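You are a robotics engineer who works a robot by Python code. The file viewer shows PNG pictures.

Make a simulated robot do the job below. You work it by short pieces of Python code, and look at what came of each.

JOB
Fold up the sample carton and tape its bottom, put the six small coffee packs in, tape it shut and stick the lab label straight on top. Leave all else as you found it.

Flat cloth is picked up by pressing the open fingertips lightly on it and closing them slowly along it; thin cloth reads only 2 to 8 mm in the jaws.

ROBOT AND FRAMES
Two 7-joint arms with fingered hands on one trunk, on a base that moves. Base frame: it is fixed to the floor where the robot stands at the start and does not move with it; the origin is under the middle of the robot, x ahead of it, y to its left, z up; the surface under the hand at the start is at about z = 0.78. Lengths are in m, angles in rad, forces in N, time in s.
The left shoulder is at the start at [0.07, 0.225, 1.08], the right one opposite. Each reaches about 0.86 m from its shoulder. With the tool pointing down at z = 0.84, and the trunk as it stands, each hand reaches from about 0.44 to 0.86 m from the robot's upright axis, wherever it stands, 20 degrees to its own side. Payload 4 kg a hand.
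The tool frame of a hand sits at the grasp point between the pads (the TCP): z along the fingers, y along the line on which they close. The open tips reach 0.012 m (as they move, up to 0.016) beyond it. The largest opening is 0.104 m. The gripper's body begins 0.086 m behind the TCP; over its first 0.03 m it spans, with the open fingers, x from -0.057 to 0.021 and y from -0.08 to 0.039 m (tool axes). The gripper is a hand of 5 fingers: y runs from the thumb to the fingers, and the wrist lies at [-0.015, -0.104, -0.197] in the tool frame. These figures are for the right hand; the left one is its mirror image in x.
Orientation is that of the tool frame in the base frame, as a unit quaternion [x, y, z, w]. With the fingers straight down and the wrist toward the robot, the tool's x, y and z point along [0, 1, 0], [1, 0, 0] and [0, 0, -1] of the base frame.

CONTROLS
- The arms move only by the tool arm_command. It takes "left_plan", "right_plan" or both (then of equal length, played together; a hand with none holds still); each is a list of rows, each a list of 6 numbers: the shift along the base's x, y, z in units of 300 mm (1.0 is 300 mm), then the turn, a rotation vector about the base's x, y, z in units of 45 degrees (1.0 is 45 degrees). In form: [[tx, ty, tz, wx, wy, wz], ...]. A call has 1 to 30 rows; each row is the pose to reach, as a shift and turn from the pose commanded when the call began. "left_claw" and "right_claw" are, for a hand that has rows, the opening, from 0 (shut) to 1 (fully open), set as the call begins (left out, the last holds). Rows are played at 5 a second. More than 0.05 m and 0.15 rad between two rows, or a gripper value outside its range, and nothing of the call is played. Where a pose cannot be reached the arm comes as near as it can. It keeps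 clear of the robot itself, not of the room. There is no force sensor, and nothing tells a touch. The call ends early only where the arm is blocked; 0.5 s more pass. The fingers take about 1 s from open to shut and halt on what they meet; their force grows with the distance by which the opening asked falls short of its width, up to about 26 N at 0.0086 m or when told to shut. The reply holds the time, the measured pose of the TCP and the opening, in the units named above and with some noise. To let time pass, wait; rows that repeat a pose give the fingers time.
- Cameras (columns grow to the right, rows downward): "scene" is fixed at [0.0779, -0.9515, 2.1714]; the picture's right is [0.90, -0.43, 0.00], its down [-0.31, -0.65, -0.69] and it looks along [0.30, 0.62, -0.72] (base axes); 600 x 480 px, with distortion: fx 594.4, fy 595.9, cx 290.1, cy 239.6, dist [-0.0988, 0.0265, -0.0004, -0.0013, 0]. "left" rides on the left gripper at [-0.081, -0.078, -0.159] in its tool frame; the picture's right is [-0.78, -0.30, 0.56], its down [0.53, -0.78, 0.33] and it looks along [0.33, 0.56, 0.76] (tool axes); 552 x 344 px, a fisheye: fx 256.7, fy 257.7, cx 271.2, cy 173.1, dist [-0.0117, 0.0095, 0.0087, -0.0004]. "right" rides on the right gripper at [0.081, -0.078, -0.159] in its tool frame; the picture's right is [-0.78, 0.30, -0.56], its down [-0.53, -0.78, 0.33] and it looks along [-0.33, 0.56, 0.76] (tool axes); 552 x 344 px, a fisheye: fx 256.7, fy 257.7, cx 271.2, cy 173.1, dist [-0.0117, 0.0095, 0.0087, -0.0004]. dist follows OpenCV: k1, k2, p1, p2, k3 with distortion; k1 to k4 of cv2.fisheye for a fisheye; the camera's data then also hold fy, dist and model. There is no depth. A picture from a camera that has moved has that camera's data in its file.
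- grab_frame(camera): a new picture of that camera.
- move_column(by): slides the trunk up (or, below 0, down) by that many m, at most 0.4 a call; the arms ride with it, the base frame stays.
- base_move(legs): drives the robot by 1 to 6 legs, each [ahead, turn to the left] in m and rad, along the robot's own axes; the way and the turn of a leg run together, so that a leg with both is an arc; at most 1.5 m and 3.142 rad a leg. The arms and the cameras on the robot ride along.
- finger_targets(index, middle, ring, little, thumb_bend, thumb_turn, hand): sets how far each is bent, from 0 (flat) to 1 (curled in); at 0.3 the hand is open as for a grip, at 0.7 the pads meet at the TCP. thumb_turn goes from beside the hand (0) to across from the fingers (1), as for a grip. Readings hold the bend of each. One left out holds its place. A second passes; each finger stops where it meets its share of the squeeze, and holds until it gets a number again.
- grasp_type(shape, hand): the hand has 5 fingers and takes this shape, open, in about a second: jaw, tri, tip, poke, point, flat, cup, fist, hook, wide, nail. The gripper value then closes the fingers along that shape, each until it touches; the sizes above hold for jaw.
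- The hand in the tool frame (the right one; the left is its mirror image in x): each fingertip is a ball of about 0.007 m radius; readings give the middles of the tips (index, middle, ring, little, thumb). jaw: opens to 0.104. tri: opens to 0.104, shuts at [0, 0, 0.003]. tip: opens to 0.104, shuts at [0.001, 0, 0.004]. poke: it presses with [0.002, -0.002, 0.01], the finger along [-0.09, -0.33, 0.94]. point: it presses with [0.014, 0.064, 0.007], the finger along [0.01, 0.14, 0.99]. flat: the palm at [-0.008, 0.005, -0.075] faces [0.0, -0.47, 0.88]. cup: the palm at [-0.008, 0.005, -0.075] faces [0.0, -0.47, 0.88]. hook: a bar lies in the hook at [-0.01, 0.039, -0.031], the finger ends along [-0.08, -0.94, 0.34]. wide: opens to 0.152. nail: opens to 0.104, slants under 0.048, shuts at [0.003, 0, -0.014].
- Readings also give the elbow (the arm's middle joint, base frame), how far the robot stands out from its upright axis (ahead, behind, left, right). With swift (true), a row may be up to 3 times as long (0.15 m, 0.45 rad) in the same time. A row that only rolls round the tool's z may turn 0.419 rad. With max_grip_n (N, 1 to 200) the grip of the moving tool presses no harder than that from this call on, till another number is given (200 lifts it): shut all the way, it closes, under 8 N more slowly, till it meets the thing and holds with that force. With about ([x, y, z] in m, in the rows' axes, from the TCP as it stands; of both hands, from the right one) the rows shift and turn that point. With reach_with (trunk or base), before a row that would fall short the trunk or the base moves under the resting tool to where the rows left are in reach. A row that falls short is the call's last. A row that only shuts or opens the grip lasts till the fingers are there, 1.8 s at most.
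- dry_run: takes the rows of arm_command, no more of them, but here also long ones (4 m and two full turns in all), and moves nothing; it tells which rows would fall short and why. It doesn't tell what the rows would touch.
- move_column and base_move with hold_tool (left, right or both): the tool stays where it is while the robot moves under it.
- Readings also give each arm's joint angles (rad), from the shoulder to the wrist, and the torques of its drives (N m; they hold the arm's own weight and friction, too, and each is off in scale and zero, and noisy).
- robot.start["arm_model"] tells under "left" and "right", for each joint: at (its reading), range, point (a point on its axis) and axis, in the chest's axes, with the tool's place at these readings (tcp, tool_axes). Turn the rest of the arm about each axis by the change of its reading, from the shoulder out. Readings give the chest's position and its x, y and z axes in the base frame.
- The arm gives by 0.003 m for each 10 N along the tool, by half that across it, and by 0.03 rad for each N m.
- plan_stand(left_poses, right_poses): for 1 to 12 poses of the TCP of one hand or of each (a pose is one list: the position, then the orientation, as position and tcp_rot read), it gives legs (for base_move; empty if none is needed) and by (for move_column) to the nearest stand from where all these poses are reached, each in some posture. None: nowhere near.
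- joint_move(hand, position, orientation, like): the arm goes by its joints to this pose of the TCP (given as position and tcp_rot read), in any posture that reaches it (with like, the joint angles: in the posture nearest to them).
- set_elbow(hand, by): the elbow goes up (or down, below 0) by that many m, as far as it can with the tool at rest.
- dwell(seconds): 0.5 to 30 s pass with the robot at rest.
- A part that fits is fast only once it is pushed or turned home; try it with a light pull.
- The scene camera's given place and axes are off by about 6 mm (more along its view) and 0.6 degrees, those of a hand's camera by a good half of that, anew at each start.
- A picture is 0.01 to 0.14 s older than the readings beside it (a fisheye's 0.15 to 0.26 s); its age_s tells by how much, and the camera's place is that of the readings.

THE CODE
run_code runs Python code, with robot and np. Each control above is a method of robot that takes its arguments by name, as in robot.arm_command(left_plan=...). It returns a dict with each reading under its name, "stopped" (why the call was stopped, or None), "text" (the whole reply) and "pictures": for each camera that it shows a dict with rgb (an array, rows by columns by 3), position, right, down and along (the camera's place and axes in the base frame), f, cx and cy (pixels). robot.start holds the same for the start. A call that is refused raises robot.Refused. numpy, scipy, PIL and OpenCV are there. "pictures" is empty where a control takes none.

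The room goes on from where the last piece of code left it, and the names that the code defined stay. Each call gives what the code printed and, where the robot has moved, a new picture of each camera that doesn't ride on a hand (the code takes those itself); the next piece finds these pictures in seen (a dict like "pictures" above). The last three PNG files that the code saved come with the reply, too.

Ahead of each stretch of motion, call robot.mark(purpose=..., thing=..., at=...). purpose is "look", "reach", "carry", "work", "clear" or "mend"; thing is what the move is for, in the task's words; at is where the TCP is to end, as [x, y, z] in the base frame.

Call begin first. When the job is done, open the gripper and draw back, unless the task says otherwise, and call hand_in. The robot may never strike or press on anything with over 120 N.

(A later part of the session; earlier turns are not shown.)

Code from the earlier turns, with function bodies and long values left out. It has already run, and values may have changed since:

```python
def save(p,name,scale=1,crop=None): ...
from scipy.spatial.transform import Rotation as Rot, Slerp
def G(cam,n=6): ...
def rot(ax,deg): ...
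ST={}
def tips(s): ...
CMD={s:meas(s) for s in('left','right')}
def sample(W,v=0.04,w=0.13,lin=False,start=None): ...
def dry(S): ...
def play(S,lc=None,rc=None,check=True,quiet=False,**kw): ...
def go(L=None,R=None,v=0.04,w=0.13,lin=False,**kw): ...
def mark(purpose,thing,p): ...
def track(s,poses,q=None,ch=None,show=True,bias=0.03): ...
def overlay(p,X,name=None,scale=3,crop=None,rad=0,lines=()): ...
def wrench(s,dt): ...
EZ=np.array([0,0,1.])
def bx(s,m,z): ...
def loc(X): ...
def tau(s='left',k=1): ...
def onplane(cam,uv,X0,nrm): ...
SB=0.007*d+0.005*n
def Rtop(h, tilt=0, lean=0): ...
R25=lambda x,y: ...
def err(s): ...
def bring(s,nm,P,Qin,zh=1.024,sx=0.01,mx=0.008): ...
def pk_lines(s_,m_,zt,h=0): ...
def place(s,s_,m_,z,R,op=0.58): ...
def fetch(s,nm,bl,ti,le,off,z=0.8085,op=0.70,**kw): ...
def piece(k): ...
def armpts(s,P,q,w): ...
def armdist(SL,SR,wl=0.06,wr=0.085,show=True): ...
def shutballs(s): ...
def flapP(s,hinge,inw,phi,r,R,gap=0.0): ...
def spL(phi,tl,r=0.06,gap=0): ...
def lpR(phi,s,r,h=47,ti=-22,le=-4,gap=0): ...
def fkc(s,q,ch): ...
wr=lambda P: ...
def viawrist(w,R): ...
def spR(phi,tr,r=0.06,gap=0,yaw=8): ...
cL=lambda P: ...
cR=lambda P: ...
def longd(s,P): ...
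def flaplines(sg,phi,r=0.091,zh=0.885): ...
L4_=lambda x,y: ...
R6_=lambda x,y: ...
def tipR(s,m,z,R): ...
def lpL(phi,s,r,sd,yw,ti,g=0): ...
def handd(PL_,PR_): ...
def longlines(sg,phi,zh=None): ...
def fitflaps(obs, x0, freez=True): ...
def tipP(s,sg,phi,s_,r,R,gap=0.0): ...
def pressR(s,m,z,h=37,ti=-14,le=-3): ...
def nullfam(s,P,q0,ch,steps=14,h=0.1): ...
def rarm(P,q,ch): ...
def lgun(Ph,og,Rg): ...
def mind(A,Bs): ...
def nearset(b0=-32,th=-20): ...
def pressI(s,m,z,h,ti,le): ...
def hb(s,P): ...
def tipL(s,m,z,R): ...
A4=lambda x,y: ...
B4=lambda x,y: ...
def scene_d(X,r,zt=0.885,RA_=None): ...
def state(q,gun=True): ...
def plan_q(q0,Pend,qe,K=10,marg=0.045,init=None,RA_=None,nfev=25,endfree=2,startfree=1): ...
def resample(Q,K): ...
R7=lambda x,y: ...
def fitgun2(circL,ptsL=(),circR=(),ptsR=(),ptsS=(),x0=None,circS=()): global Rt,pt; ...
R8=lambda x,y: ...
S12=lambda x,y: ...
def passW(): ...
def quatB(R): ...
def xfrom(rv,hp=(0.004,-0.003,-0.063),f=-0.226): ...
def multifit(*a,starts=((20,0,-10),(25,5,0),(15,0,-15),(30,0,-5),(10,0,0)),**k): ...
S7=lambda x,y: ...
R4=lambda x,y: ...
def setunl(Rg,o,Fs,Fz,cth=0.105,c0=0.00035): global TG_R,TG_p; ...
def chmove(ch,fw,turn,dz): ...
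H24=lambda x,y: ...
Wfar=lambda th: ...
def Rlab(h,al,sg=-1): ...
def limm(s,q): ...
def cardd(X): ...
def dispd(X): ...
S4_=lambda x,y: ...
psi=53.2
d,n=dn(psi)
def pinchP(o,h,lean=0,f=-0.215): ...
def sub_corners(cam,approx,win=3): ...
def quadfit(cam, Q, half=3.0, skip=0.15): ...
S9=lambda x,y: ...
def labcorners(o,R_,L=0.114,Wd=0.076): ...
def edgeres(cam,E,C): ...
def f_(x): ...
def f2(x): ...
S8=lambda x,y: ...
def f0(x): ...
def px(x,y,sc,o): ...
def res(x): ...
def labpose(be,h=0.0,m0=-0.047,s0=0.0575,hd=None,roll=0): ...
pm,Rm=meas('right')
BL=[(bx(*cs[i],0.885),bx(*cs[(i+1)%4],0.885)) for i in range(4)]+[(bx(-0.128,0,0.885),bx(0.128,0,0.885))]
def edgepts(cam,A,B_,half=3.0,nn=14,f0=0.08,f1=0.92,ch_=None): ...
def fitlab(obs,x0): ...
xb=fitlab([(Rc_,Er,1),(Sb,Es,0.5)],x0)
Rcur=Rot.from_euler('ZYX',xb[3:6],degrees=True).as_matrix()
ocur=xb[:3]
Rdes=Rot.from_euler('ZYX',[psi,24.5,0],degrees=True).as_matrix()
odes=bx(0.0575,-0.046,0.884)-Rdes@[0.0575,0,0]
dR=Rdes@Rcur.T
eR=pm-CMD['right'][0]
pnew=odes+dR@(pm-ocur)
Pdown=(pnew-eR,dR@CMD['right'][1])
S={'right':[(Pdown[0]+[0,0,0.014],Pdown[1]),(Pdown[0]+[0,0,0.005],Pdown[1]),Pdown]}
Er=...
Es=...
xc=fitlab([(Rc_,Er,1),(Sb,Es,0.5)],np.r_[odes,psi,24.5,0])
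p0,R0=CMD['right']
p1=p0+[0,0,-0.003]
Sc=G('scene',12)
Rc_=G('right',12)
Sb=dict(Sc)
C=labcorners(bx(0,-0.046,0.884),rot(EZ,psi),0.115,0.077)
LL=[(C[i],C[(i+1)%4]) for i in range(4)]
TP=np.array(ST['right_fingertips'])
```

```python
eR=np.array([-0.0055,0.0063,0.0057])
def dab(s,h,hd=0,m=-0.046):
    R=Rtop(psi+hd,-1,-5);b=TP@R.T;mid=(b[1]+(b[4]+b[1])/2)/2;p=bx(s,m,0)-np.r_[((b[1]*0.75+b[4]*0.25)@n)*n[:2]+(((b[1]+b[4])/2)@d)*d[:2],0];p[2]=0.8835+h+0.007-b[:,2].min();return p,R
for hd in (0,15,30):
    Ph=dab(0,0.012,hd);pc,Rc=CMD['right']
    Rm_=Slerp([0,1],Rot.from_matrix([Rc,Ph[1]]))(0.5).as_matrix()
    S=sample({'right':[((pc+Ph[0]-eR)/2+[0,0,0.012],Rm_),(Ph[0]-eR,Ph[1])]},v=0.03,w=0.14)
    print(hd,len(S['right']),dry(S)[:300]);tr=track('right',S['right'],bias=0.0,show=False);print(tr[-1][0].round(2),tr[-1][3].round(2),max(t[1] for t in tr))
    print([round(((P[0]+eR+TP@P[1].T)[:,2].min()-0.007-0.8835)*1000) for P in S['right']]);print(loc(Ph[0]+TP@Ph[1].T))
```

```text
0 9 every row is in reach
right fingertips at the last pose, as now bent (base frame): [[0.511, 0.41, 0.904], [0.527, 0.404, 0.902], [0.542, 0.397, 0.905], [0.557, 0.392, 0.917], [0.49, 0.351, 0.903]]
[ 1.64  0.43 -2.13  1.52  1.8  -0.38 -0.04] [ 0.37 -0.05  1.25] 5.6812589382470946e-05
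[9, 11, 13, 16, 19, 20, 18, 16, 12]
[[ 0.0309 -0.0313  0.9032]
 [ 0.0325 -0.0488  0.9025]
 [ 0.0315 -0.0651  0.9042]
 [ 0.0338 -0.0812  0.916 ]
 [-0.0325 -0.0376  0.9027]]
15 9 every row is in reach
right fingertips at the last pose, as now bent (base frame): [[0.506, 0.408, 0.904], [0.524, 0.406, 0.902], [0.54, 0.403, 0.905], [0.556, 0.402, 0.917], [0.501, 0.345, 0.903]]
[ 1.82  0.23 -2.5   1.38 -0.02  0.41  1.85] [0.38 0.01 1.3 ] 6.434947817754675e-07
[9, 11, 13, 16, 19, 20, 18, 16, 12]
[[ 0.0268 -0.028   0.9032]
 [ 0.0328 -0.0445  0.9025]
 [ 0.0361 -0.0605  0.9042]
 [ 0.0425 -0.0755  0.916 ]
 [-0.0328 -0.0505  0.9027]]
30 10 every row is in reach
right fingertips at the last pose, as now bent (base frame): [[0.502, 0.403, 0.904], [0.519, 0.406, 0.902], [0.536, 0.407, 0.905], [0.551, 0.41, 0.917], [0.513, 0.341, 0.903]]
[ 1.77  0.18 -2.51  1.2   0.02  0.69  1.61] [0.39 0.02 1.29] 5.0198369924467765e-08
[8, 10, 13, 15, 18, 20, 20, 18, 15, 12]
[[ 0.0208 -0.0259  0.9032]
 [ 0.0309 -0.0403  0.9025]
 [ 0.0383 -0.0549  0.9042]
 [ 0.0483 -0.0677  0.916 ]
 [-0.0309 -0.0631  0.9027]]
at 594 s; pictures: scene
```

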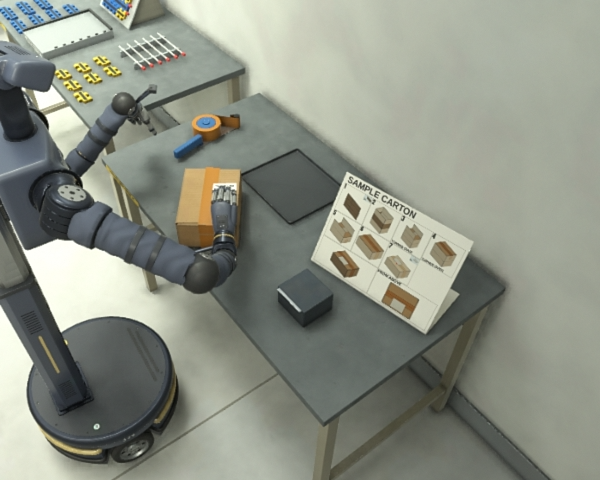

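```python
Ph=dab(0,0.008);pc,Rc=CMD['right']
Rm_=Slerp([0,1],Rot.from_matrix([Rc,Ph[1]]))(0.5).as_matrix()
mark('reach','lab label, to press it on',Ph[0])
go(R=[((pc+Ph[0]-eR)/2+[0,0,0.014],Rm_),(Ph[0]-eR,Ph[1])],v=0.03,w=0.135)
t0=tau('right');print(loc(tips('right')),t0)
Sc=G('scene',12);Rc_=G('right',12)
Sb=dict(Sc);Sb['position']=Sc['position']-SB
overlay(Rc_,[],'r.png',4.2,(60,80,380,344),lines=LL+BL)
overlay(Sb,[],'s.png',14,(168,160,252,232),lines=LL+BL)
```

```text
right p [0.5695 0.273  0.9022] err mm [-5.8  7.5  5.4] rot [-0.2 -0.4  0.6] w 0.0468 q [ 1.39  0.52 -1.75  1.55  1.47 -0.64  0.04] elb [ 0.35 -0.07  1.18]
[[ 0.0317 -0.03    0.8989]
 [ 0.0335 -0.0475  0.8983]
 [ 0.0327 -0.0638  0.9001]
 [ 0.0351 -0.0798  0.912 ]
 [-0.0317 -0.037   0.8983]] [18.01  0.28  8.07 -0.4   0.17  0.76  0.06]
at 596 s; pictures: scene, r.png, s.png
```

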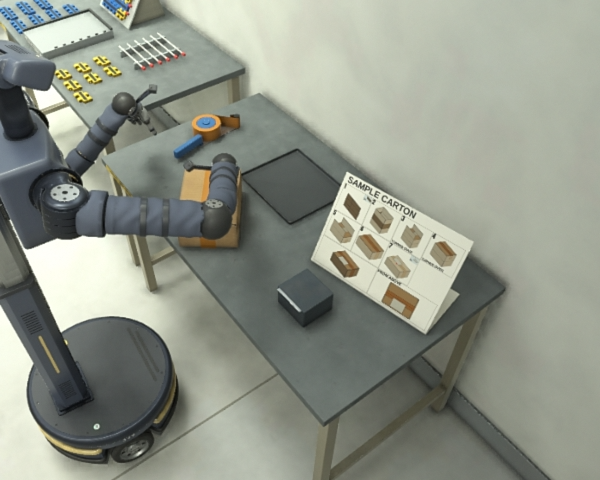

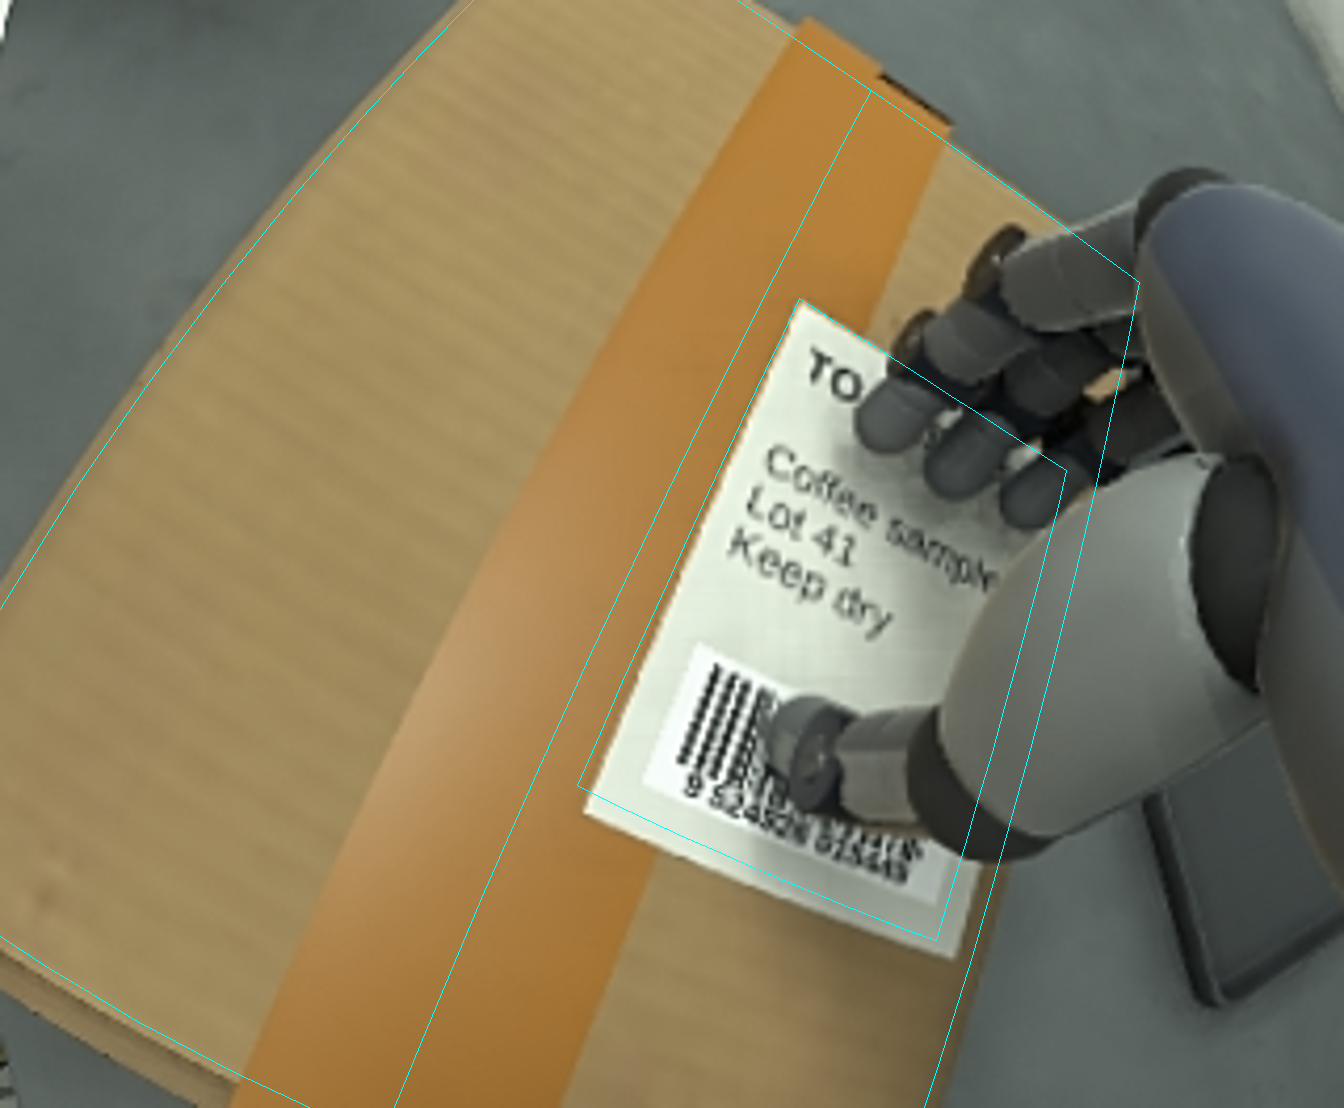

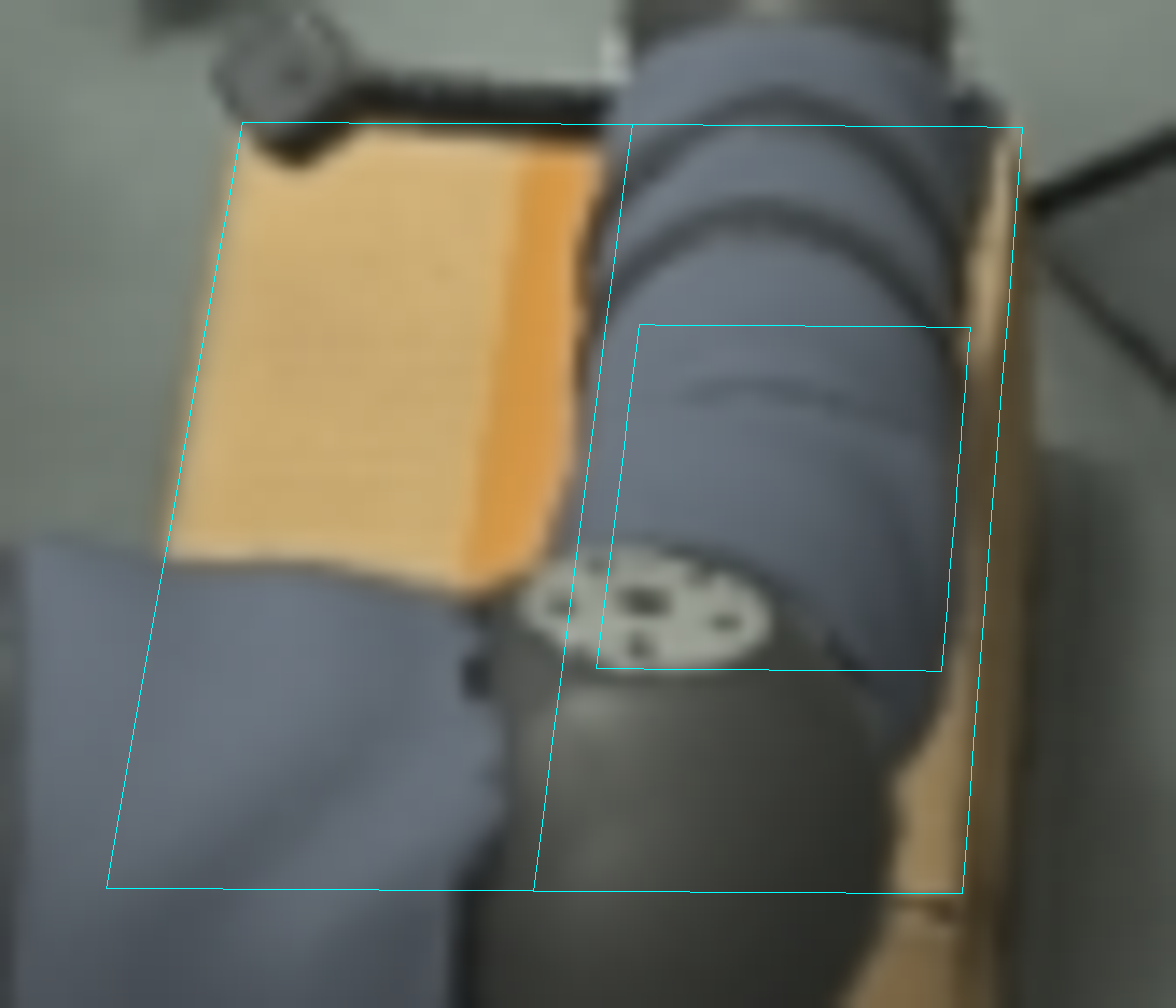

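```python
P1=dab(0,-0.005);Pc=(P1[0]-eR,P1[1])
mark('work','press the lab label on',P1[0])
up=lambda P,h:(P[0]+[0,0,h],P[1])
play({'right':[up(Pc,0.006),up(Pc,0.002),Pc,Pc]})
print('F',wrench('right',tau('right')-t0).round(1),loc(tips('right')),ST['right_bend'])
Rc_=G('right',8)
overlay(Rc_,[],'r.png',4.2,(60,80,380,344),lines=LL+BL)
```

```text
right p [0.5689 0.2723 0.8971] err mm [-6.3  6.8 13.3] rot [-0.3 -0.7  0.6] w 0.0487 q [ 1.38  0.51 -1.75  1.54  1.46 -0.62  0.04] elb [ 0.35 -0.07  1.18]
F [  1.8   2.7 -12.6] [[ 0.0308 -0.03    0.8938]
 [ 0.0313 -0.0464  0.8929]
 [ 0.0318 -0.0638  0.8952]
 [ 0.0342 -0.0797  0.9072]
 [-0.0325 -0.037   0.8932]] [0.52, 0.52, 0.51, 0.51, 0.51, 1.0]
at 597 s; pictures: scene, r.png
```

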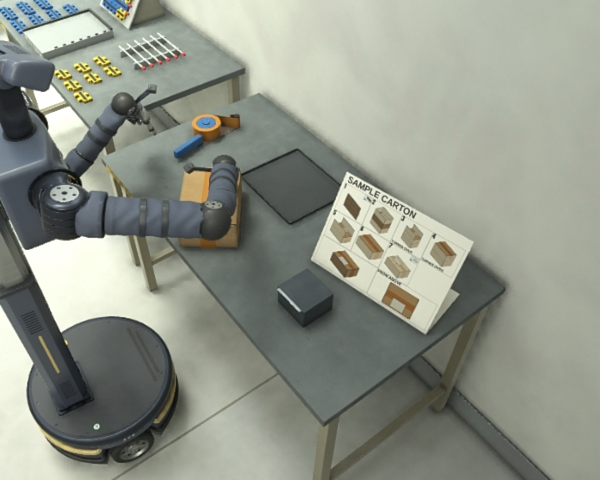

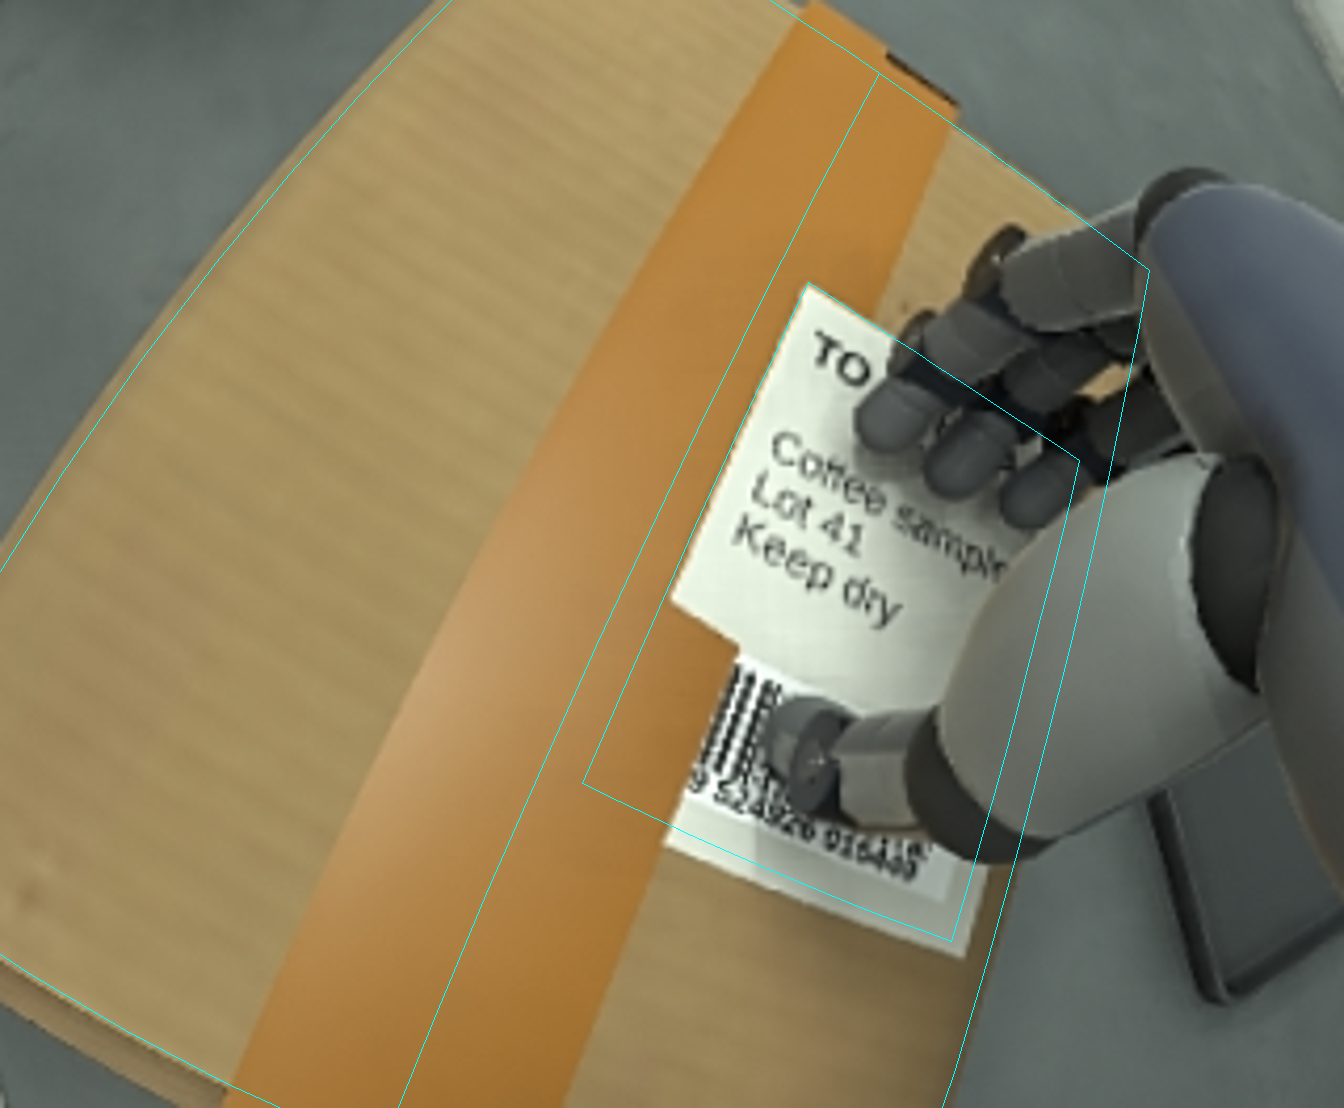

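```python
def dabc(s,h): P=dab(s,h);return P[0]-eR,P[1]
mark('work','press the lab label on',dab(0.017,-0.004)[0])
play({'right':[dabc(0,0.005),dabc(0.008,0.008),dabc(0.017,0.005),dabc(0.017,-0.001),dabc(0.017,-0.004),dabc(0.017,-0.004)]})
print('F',wrench('right',tau('right')-t0).round(1),loc(tips('right')))
Ra=G('right',8);save(Ra,'r1.png',4.2,(60,80,380,344))
mark('work','press the lab label on',dab(-0.019,-0.004)[0])
play({'right':[dabc(0.017,0.005),dabc(0.0,0.009),dabc(-0.019,0.005),dabc(-0.019,-0.001),dabc(-0.019,-0.004),dabc(-0.019,-0.004)]})
print('F',wrench('right',tau('right')-t0).round(1),loc(tips('right')))
Rb=G('right',8);save(Rb,'r2.png',4.2,(60,80,380,344))
```

```text
right p [0.5798 0.2869 0.8972] err mm [-5.6  7.7 12.4] rot [-0.3 -0.8  0.7] w 0.05 q [ 1.37  0.45 -1.74  1.48  1.48 -0.64  0.02] elb [ 0.36 -0.05  1.18]
F [  0.5   0.6 -11.1] [[ 0.0489 -0.03    0.8939]
 [ 0.0494 -0.0464  0.893 ]
 [ 0.05   -0.0638  0.8954]
 [ 0.0524 -0.0797  0.9074]
 [-0.0165 -0.0364  0.8932]]
right p [0.5603 0.2574 0.8982] err mm [-3.6  7.1 13.4] rot [-0.2 -0.9  0.6] w 0.0491 q [ 1.38  0.56 -1.76  1.6   1.45 -0.62  0.04] elb [ 0.34 -0.09  1.18]
F [-0.5 -0.  -9.2] [[ 0.0136 -0.0321  0.895 ]
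 [ 0.0131 -0.0494  0.8939]
 [ 0.0146 -0.0659  0.8964]
 [ 0.017  -0.0818  0.9084]
 [-0.0502 -0.0389  0.8939]]
at 600 s; pictures: scene, r1.png, r2.png
```

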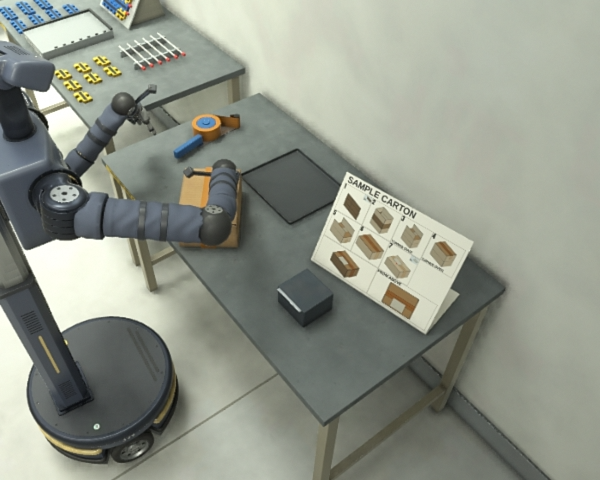

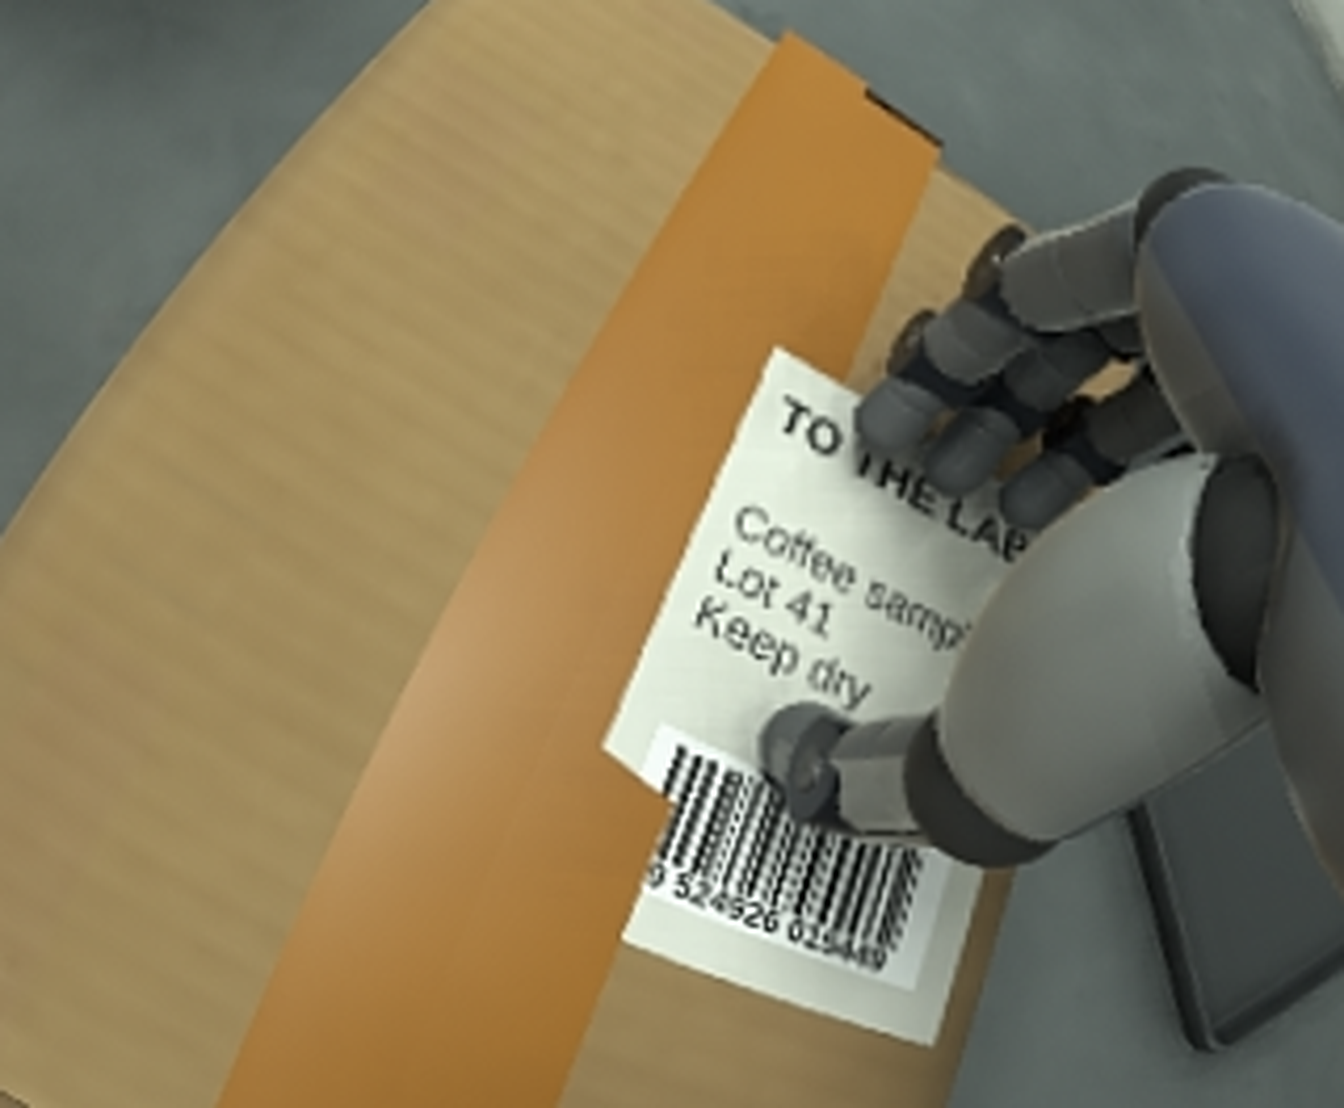

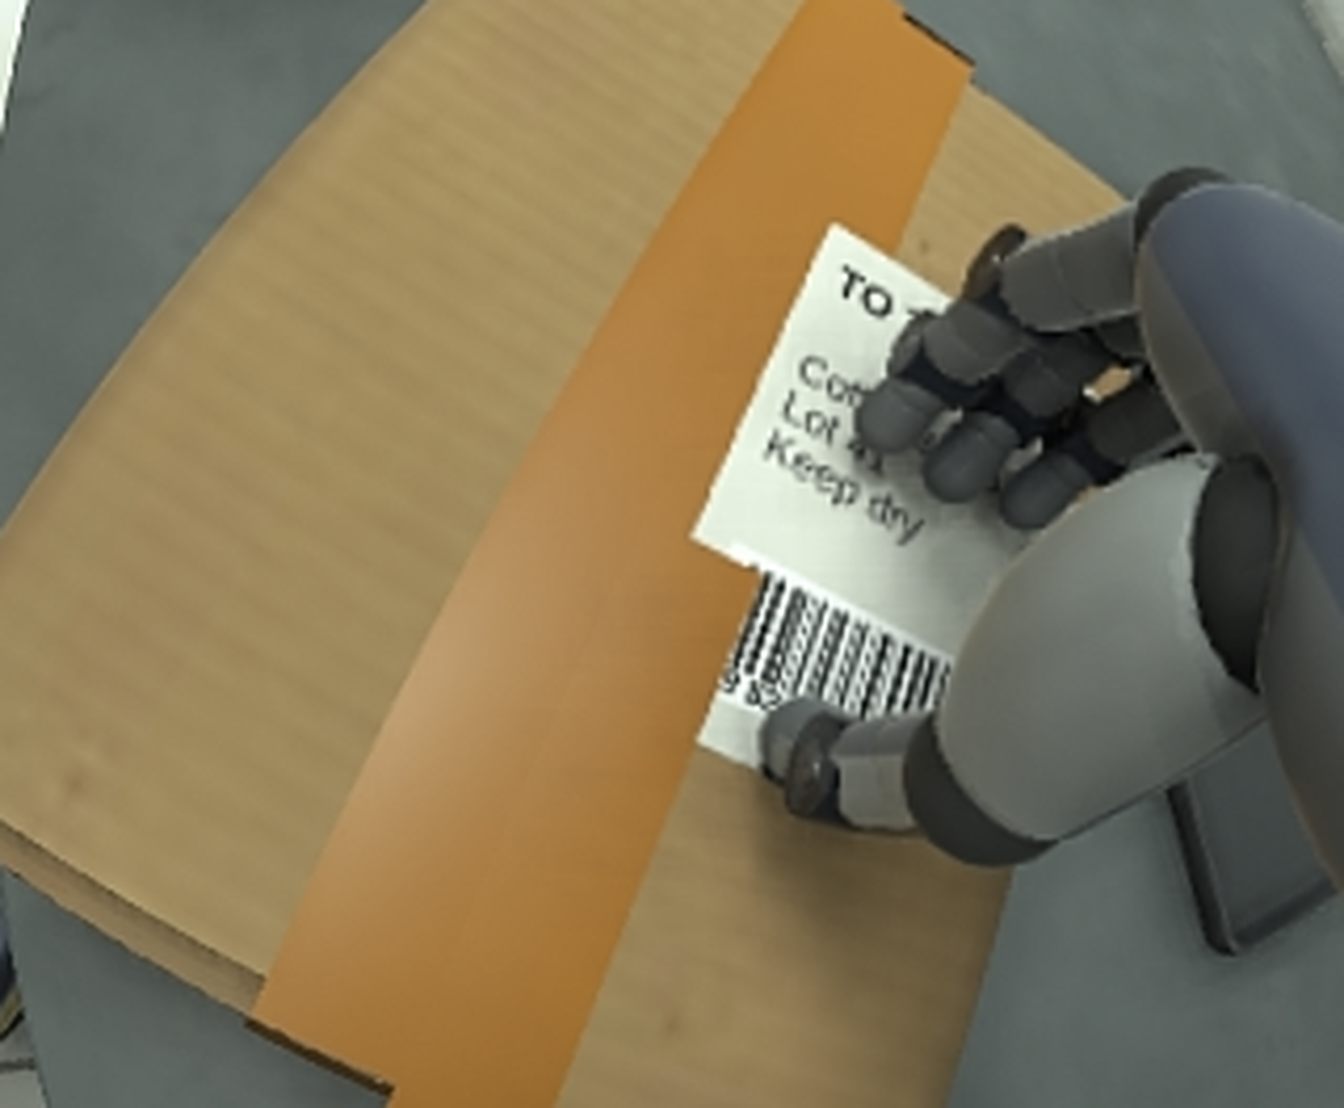

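```python
mark('clear','lab label',dab(-0.03,0.05)[0])
play({'right':[dabc(-0.019,0.004),dabc(-0.021,0.022),dabc(-0.03,0.05)]})
Rd=G('right',10);save(Rd,'r2.png',4.2,(60,60,380,324))
save(Rd,'r1.png',9,(190,130,330,280))
```

```text
right p [0.55   0.2465 0.9446] err mm [-7.3  5.   5.8] rot [-0.3 -0.7  0.5] w 0.0489 q [ 1.46  0.63 -1.73  1.7   1.48 -0.69  0.07] elb [ 0.33 -0.1   1.2 ]
at 601 s; pictures: scene, r2.png, r1.png
```

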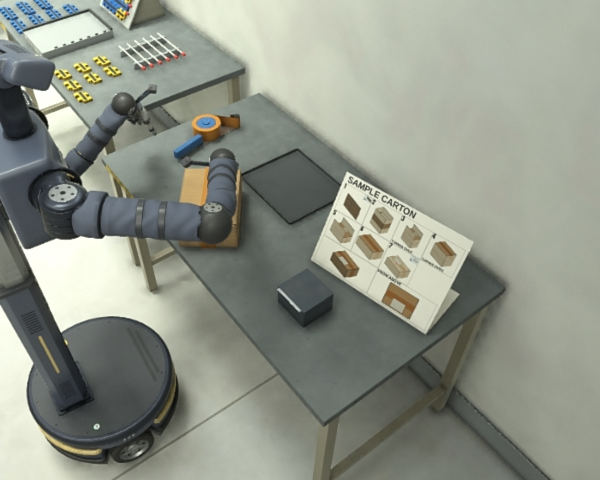

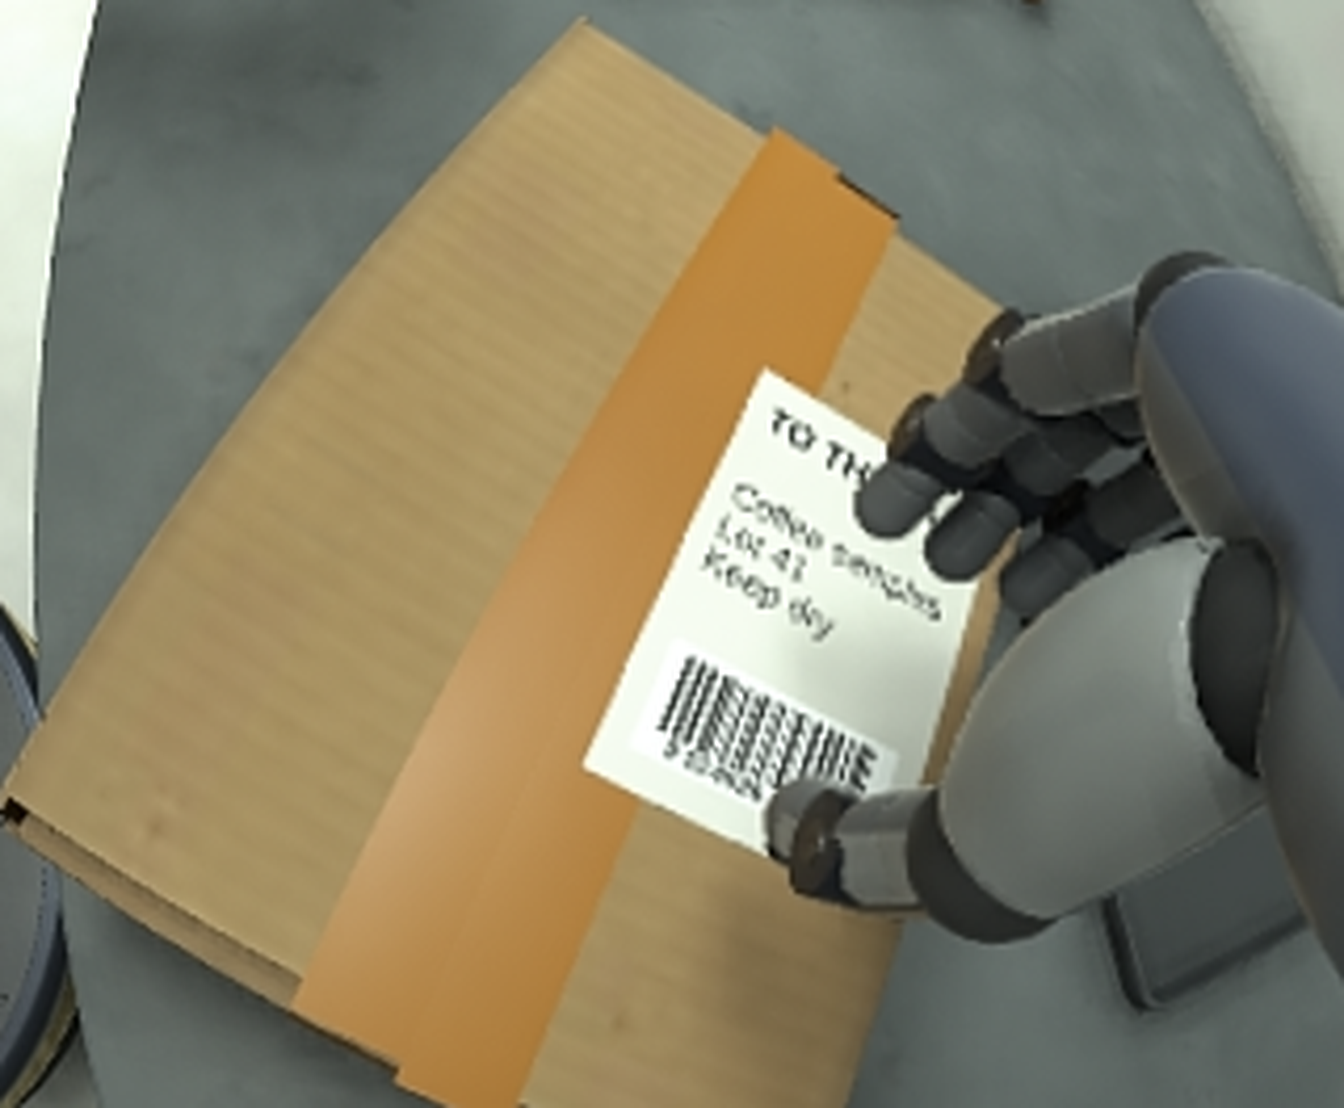

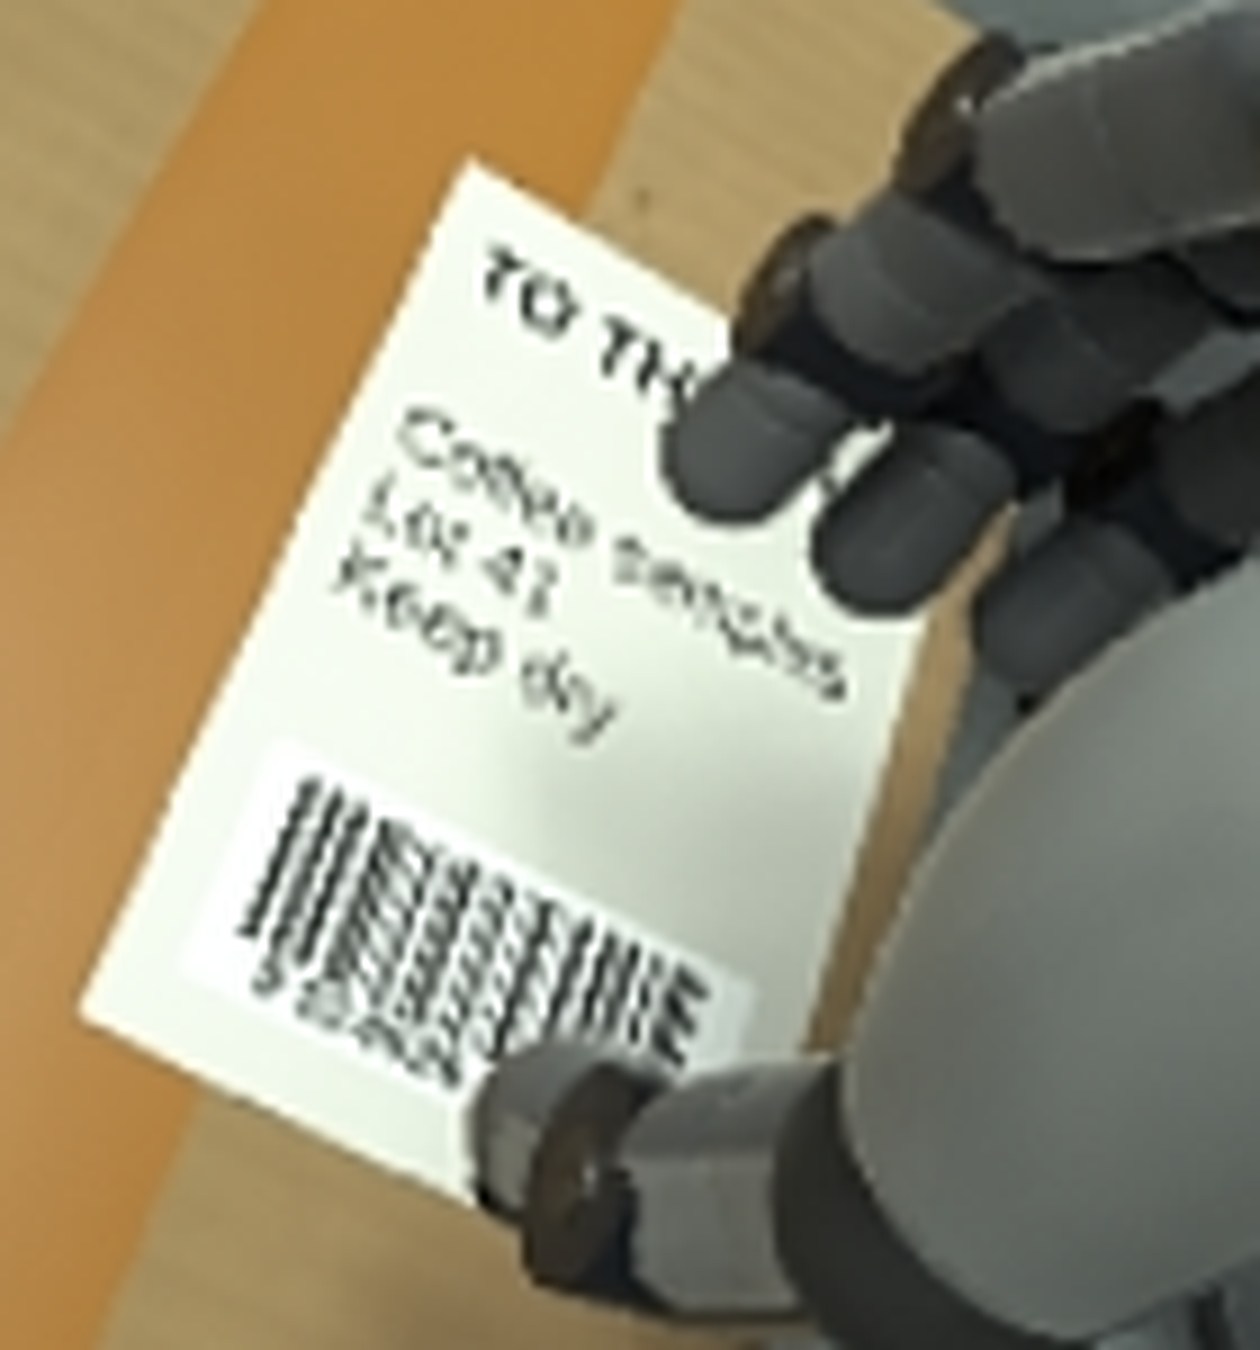

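```python
def strk(s,h,m=-0.046):
    R=Rtop(psi,8,-6);b=TP@R.T;p=bx(s,m,0)-np.r_[b[1][:2],0];p[2]=0.8835+h+0.007-b[:3,2].min();return p-eR,R
def labrel(cam):
    # label edges and tape edge on the top plane
    C_=labcorners(bx(-0.002,-0.047,0.885),rot(EZ,psi),0.115,0.077)
    e1=edgepts(cam,C_[0],C_[1],5,8,0.55,0.95);e2=edgepts(cam,C_[1],C_[2],5,6,0.03,0.15)
    far=edgepts(cam,bx(0.128,0.08,0.885),bx(0.128,0.04,0.885),5,6);lf=edgepts(cam,bx(-0.05,0.095,0.885),bx(0.08,0.095,0.885),5,8)
    f=lambda e:loc([onplane(cam,p,C_[0],EZ) for p in e])
    print('label left m',f(e1)[:,1].round(4),'label far s',f(e2)[:,0].round(4),'| carton far s',f(far)[:,0].mean().round(4),'left m',f(lf)[:,1].round(4))
labrel(Rd)
mark('work','smooth the lab label down',strk(0.048,0.0)[0]+eR)
P=strk(-0.046,0.02)
S=sample({'right':[P]},v=0.025,w=0.1)['right']+[strk(-0.046,0.006),strk(-0.046,0.0005),strk(-0.036,0.0),strk(-0.024,0.0)]
play({'right':S})
print(loc(tips('right')),'F',wrench('right',tau('right')-t0).round(1))
Re=G('right',8);labrel(Re);overlay(Re,[],'r.png',4.2,(60,40,380,304),lines=LL+BL)
```

```text
label left m [-0.007  -0.0094 -0.0068 -0.0067 -0.0068 -0.0065 -0.0065 -0.0059] label far s [0.0582 0.0583 0.0572 0.0513 0.049  0.0585] | carton far s 0.1343 left m [0.0967 0.0967 0.0967 0.0969 0.0967 0.0969 0.0969 0.0971]
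right p [0.5338 0.2275 0.9014] err mm [-6.4  5.2  7.3] rot [-0.2 -0.3  0.3] w 0.0477 q [ 1.44  0.59 -1.78  1.63  1.52 -0.78  0.03] elb [ 0.34 -0.1   1.2 ]
[[-0.0272 -0.0284  0.8933]
 [-0.03   -0.0449  0.8944]
 [-0.0257 -0.0622  0.8938]
 [-0.0214 -0.0783  0.9049]
 [-0.0895 -0.0354  0.9033]] F [-0.3  1.2 -3.8]
label left m [-0.0076 -0.0072 -0.0073 -0.0072 -0.0071 -0.007  -0.0067 -0.0073] label far s [0.0608 0.061  0.0581 0.0539 0.0561 0.0574] | carton far s 0.1373 left m [0.097  0.0973 0.0972 0.0974 0.0973 0.0975 0.0975 0.0975]
at 603 s; pictures: scene, r.png
```

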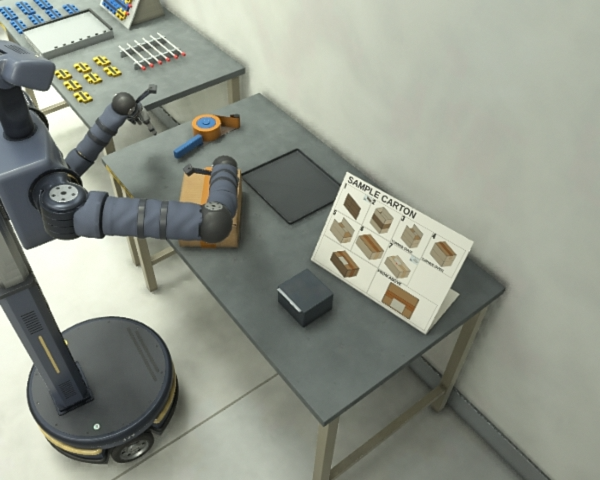

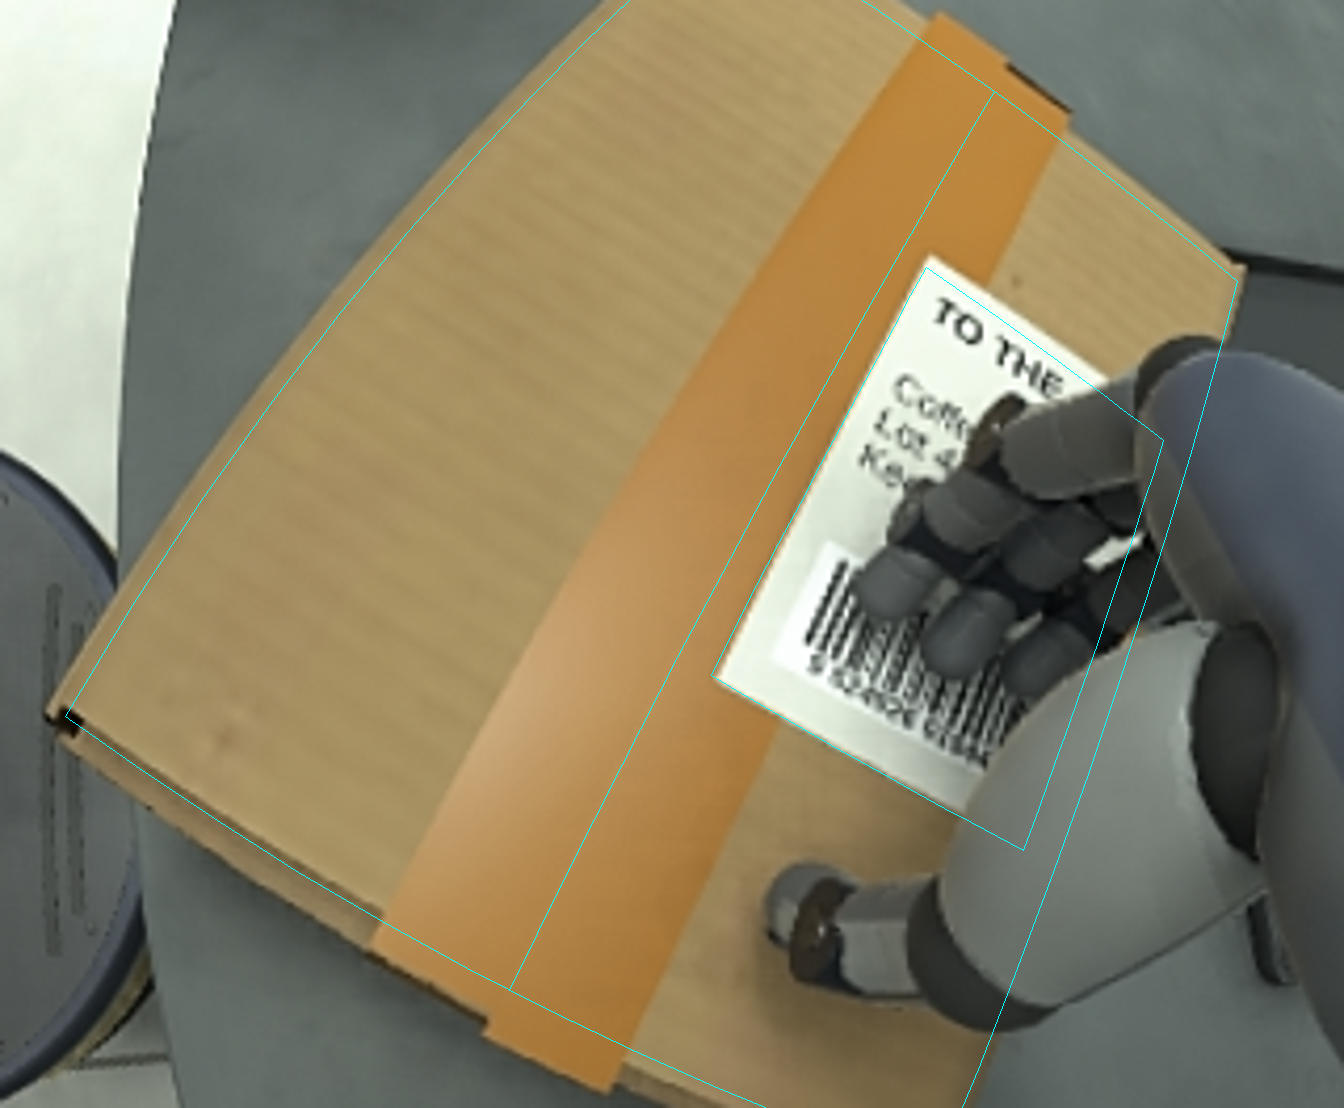

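```python
mark('work','smooth the lab label down',strk(0.05,0.0)[0]+eR)
play({'right':[strk(-0.009,0.0),strk(0.006,0.0),strk(0.021,-0.0002),strk(0.036,-0.0003),strk(0.051,-0.0003)]})
print(loc(tips('right')),'F',wrench('right',tau('right')-t0).round(1))
Rf=G('right',8);labrel(Rf);overlay(Rf,[],'r.png',4.2,(60,80,380,344),lines=LL+BL)
# way back
pc,Rc=CMD['right']
Pend=(np.array([0.47,0.02,1.02]),Rtop(20,-25,0))
W=[(pc+[0,0,0.035],Rc),(pc+[-0.02,-0.06,0.09],Slerp([0,1],Rot.from_matrix([Rc,Pend[1]]))(0.3).as_matrix()),Pend]
S=sample({'right':W},v=0.04);print(len(S['right']),dry(S)[:40]);tr=track('right',S['right'],bias=0)
```

```text
right p [0.5795 0.2874 0.9014] err mm [-5.6  5.1  7.6] rot [-0.1 -0.7  0.5] w 0.0487 q [ 1.42  0.37 -1.75  1.38  1.58 -0.81 -0.01] elb [ 0.37 -0.03  1.19]
[[ 0.0483 -0.0291  0.8935]
 [ 0.0489 -0.0456  0.8926]
 [ 0.0498 -0.0629  0.8941]
 [ 0.0542 -0.0789  0.9053]
 [-0.014  -0.0362  0.9031]] F [-0.   1.1 -5. ]
label left m [-0.008  -0.0079 -0.0078 -0.0076 -0.0073 -0.0077 -0.0066 -0.009 ] label far s [0.0524 0.053  0.0514 0.0555 0.0535 0.0525] | carton far s 0.1344 left m [0.0969 0.0969 0.0969 0.0971 0.097  0.097  0.0972 0.0972]
9 every row is in reach
right fingertips a
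right 0 [ 1.47  0.38 -1.72  1.38  1.62 -0.85 -0.01] 0.0 0.0 [ 0.37 -0.03  1.2 ]
right 1 [ 1.53  0.51 -1.74  1.57  1.51 -0.79  0.17] 0.0 0.0 [ 0.35 -0.07  1.22]
right 2 [ 1.56  0.66 -1.75  1.75  1.37 -0.74  0.33] 0.0 0.0 [ 0.32 -0.11  1.23]
right 3 [ 1.57  0.8  -1.75  1.88  1.23 -0.71  0.46] 0.0 0.0 [ 0.29 -0.14  1.23]
right 5 [ 1.53  1.08 -1.72  2.11  0.95 -0.65  0.67] 0.0 0.0 [ 0.22 -0.2   1.23]
right 6 [ 1.48  1.23 -1.7   2.2   0.82 -0.6   0.75] 0.0 0.0 [ 0.17 -0.22  1.22]
right 7 [ 1.43  1.39 -1.69  2.27  0.69 -0.52  0.84] 0.0 0.0 [ 0.12 -0.23  1.22]
right 8 [ 1.37  1.55 -1.69  2.31  0.5  -0.41  0.97] 0.0 0.0 [ 0.06 -0.23  1.23]
 worst 0.0 0.0
at 605 s; pictures: scene, r.png
```

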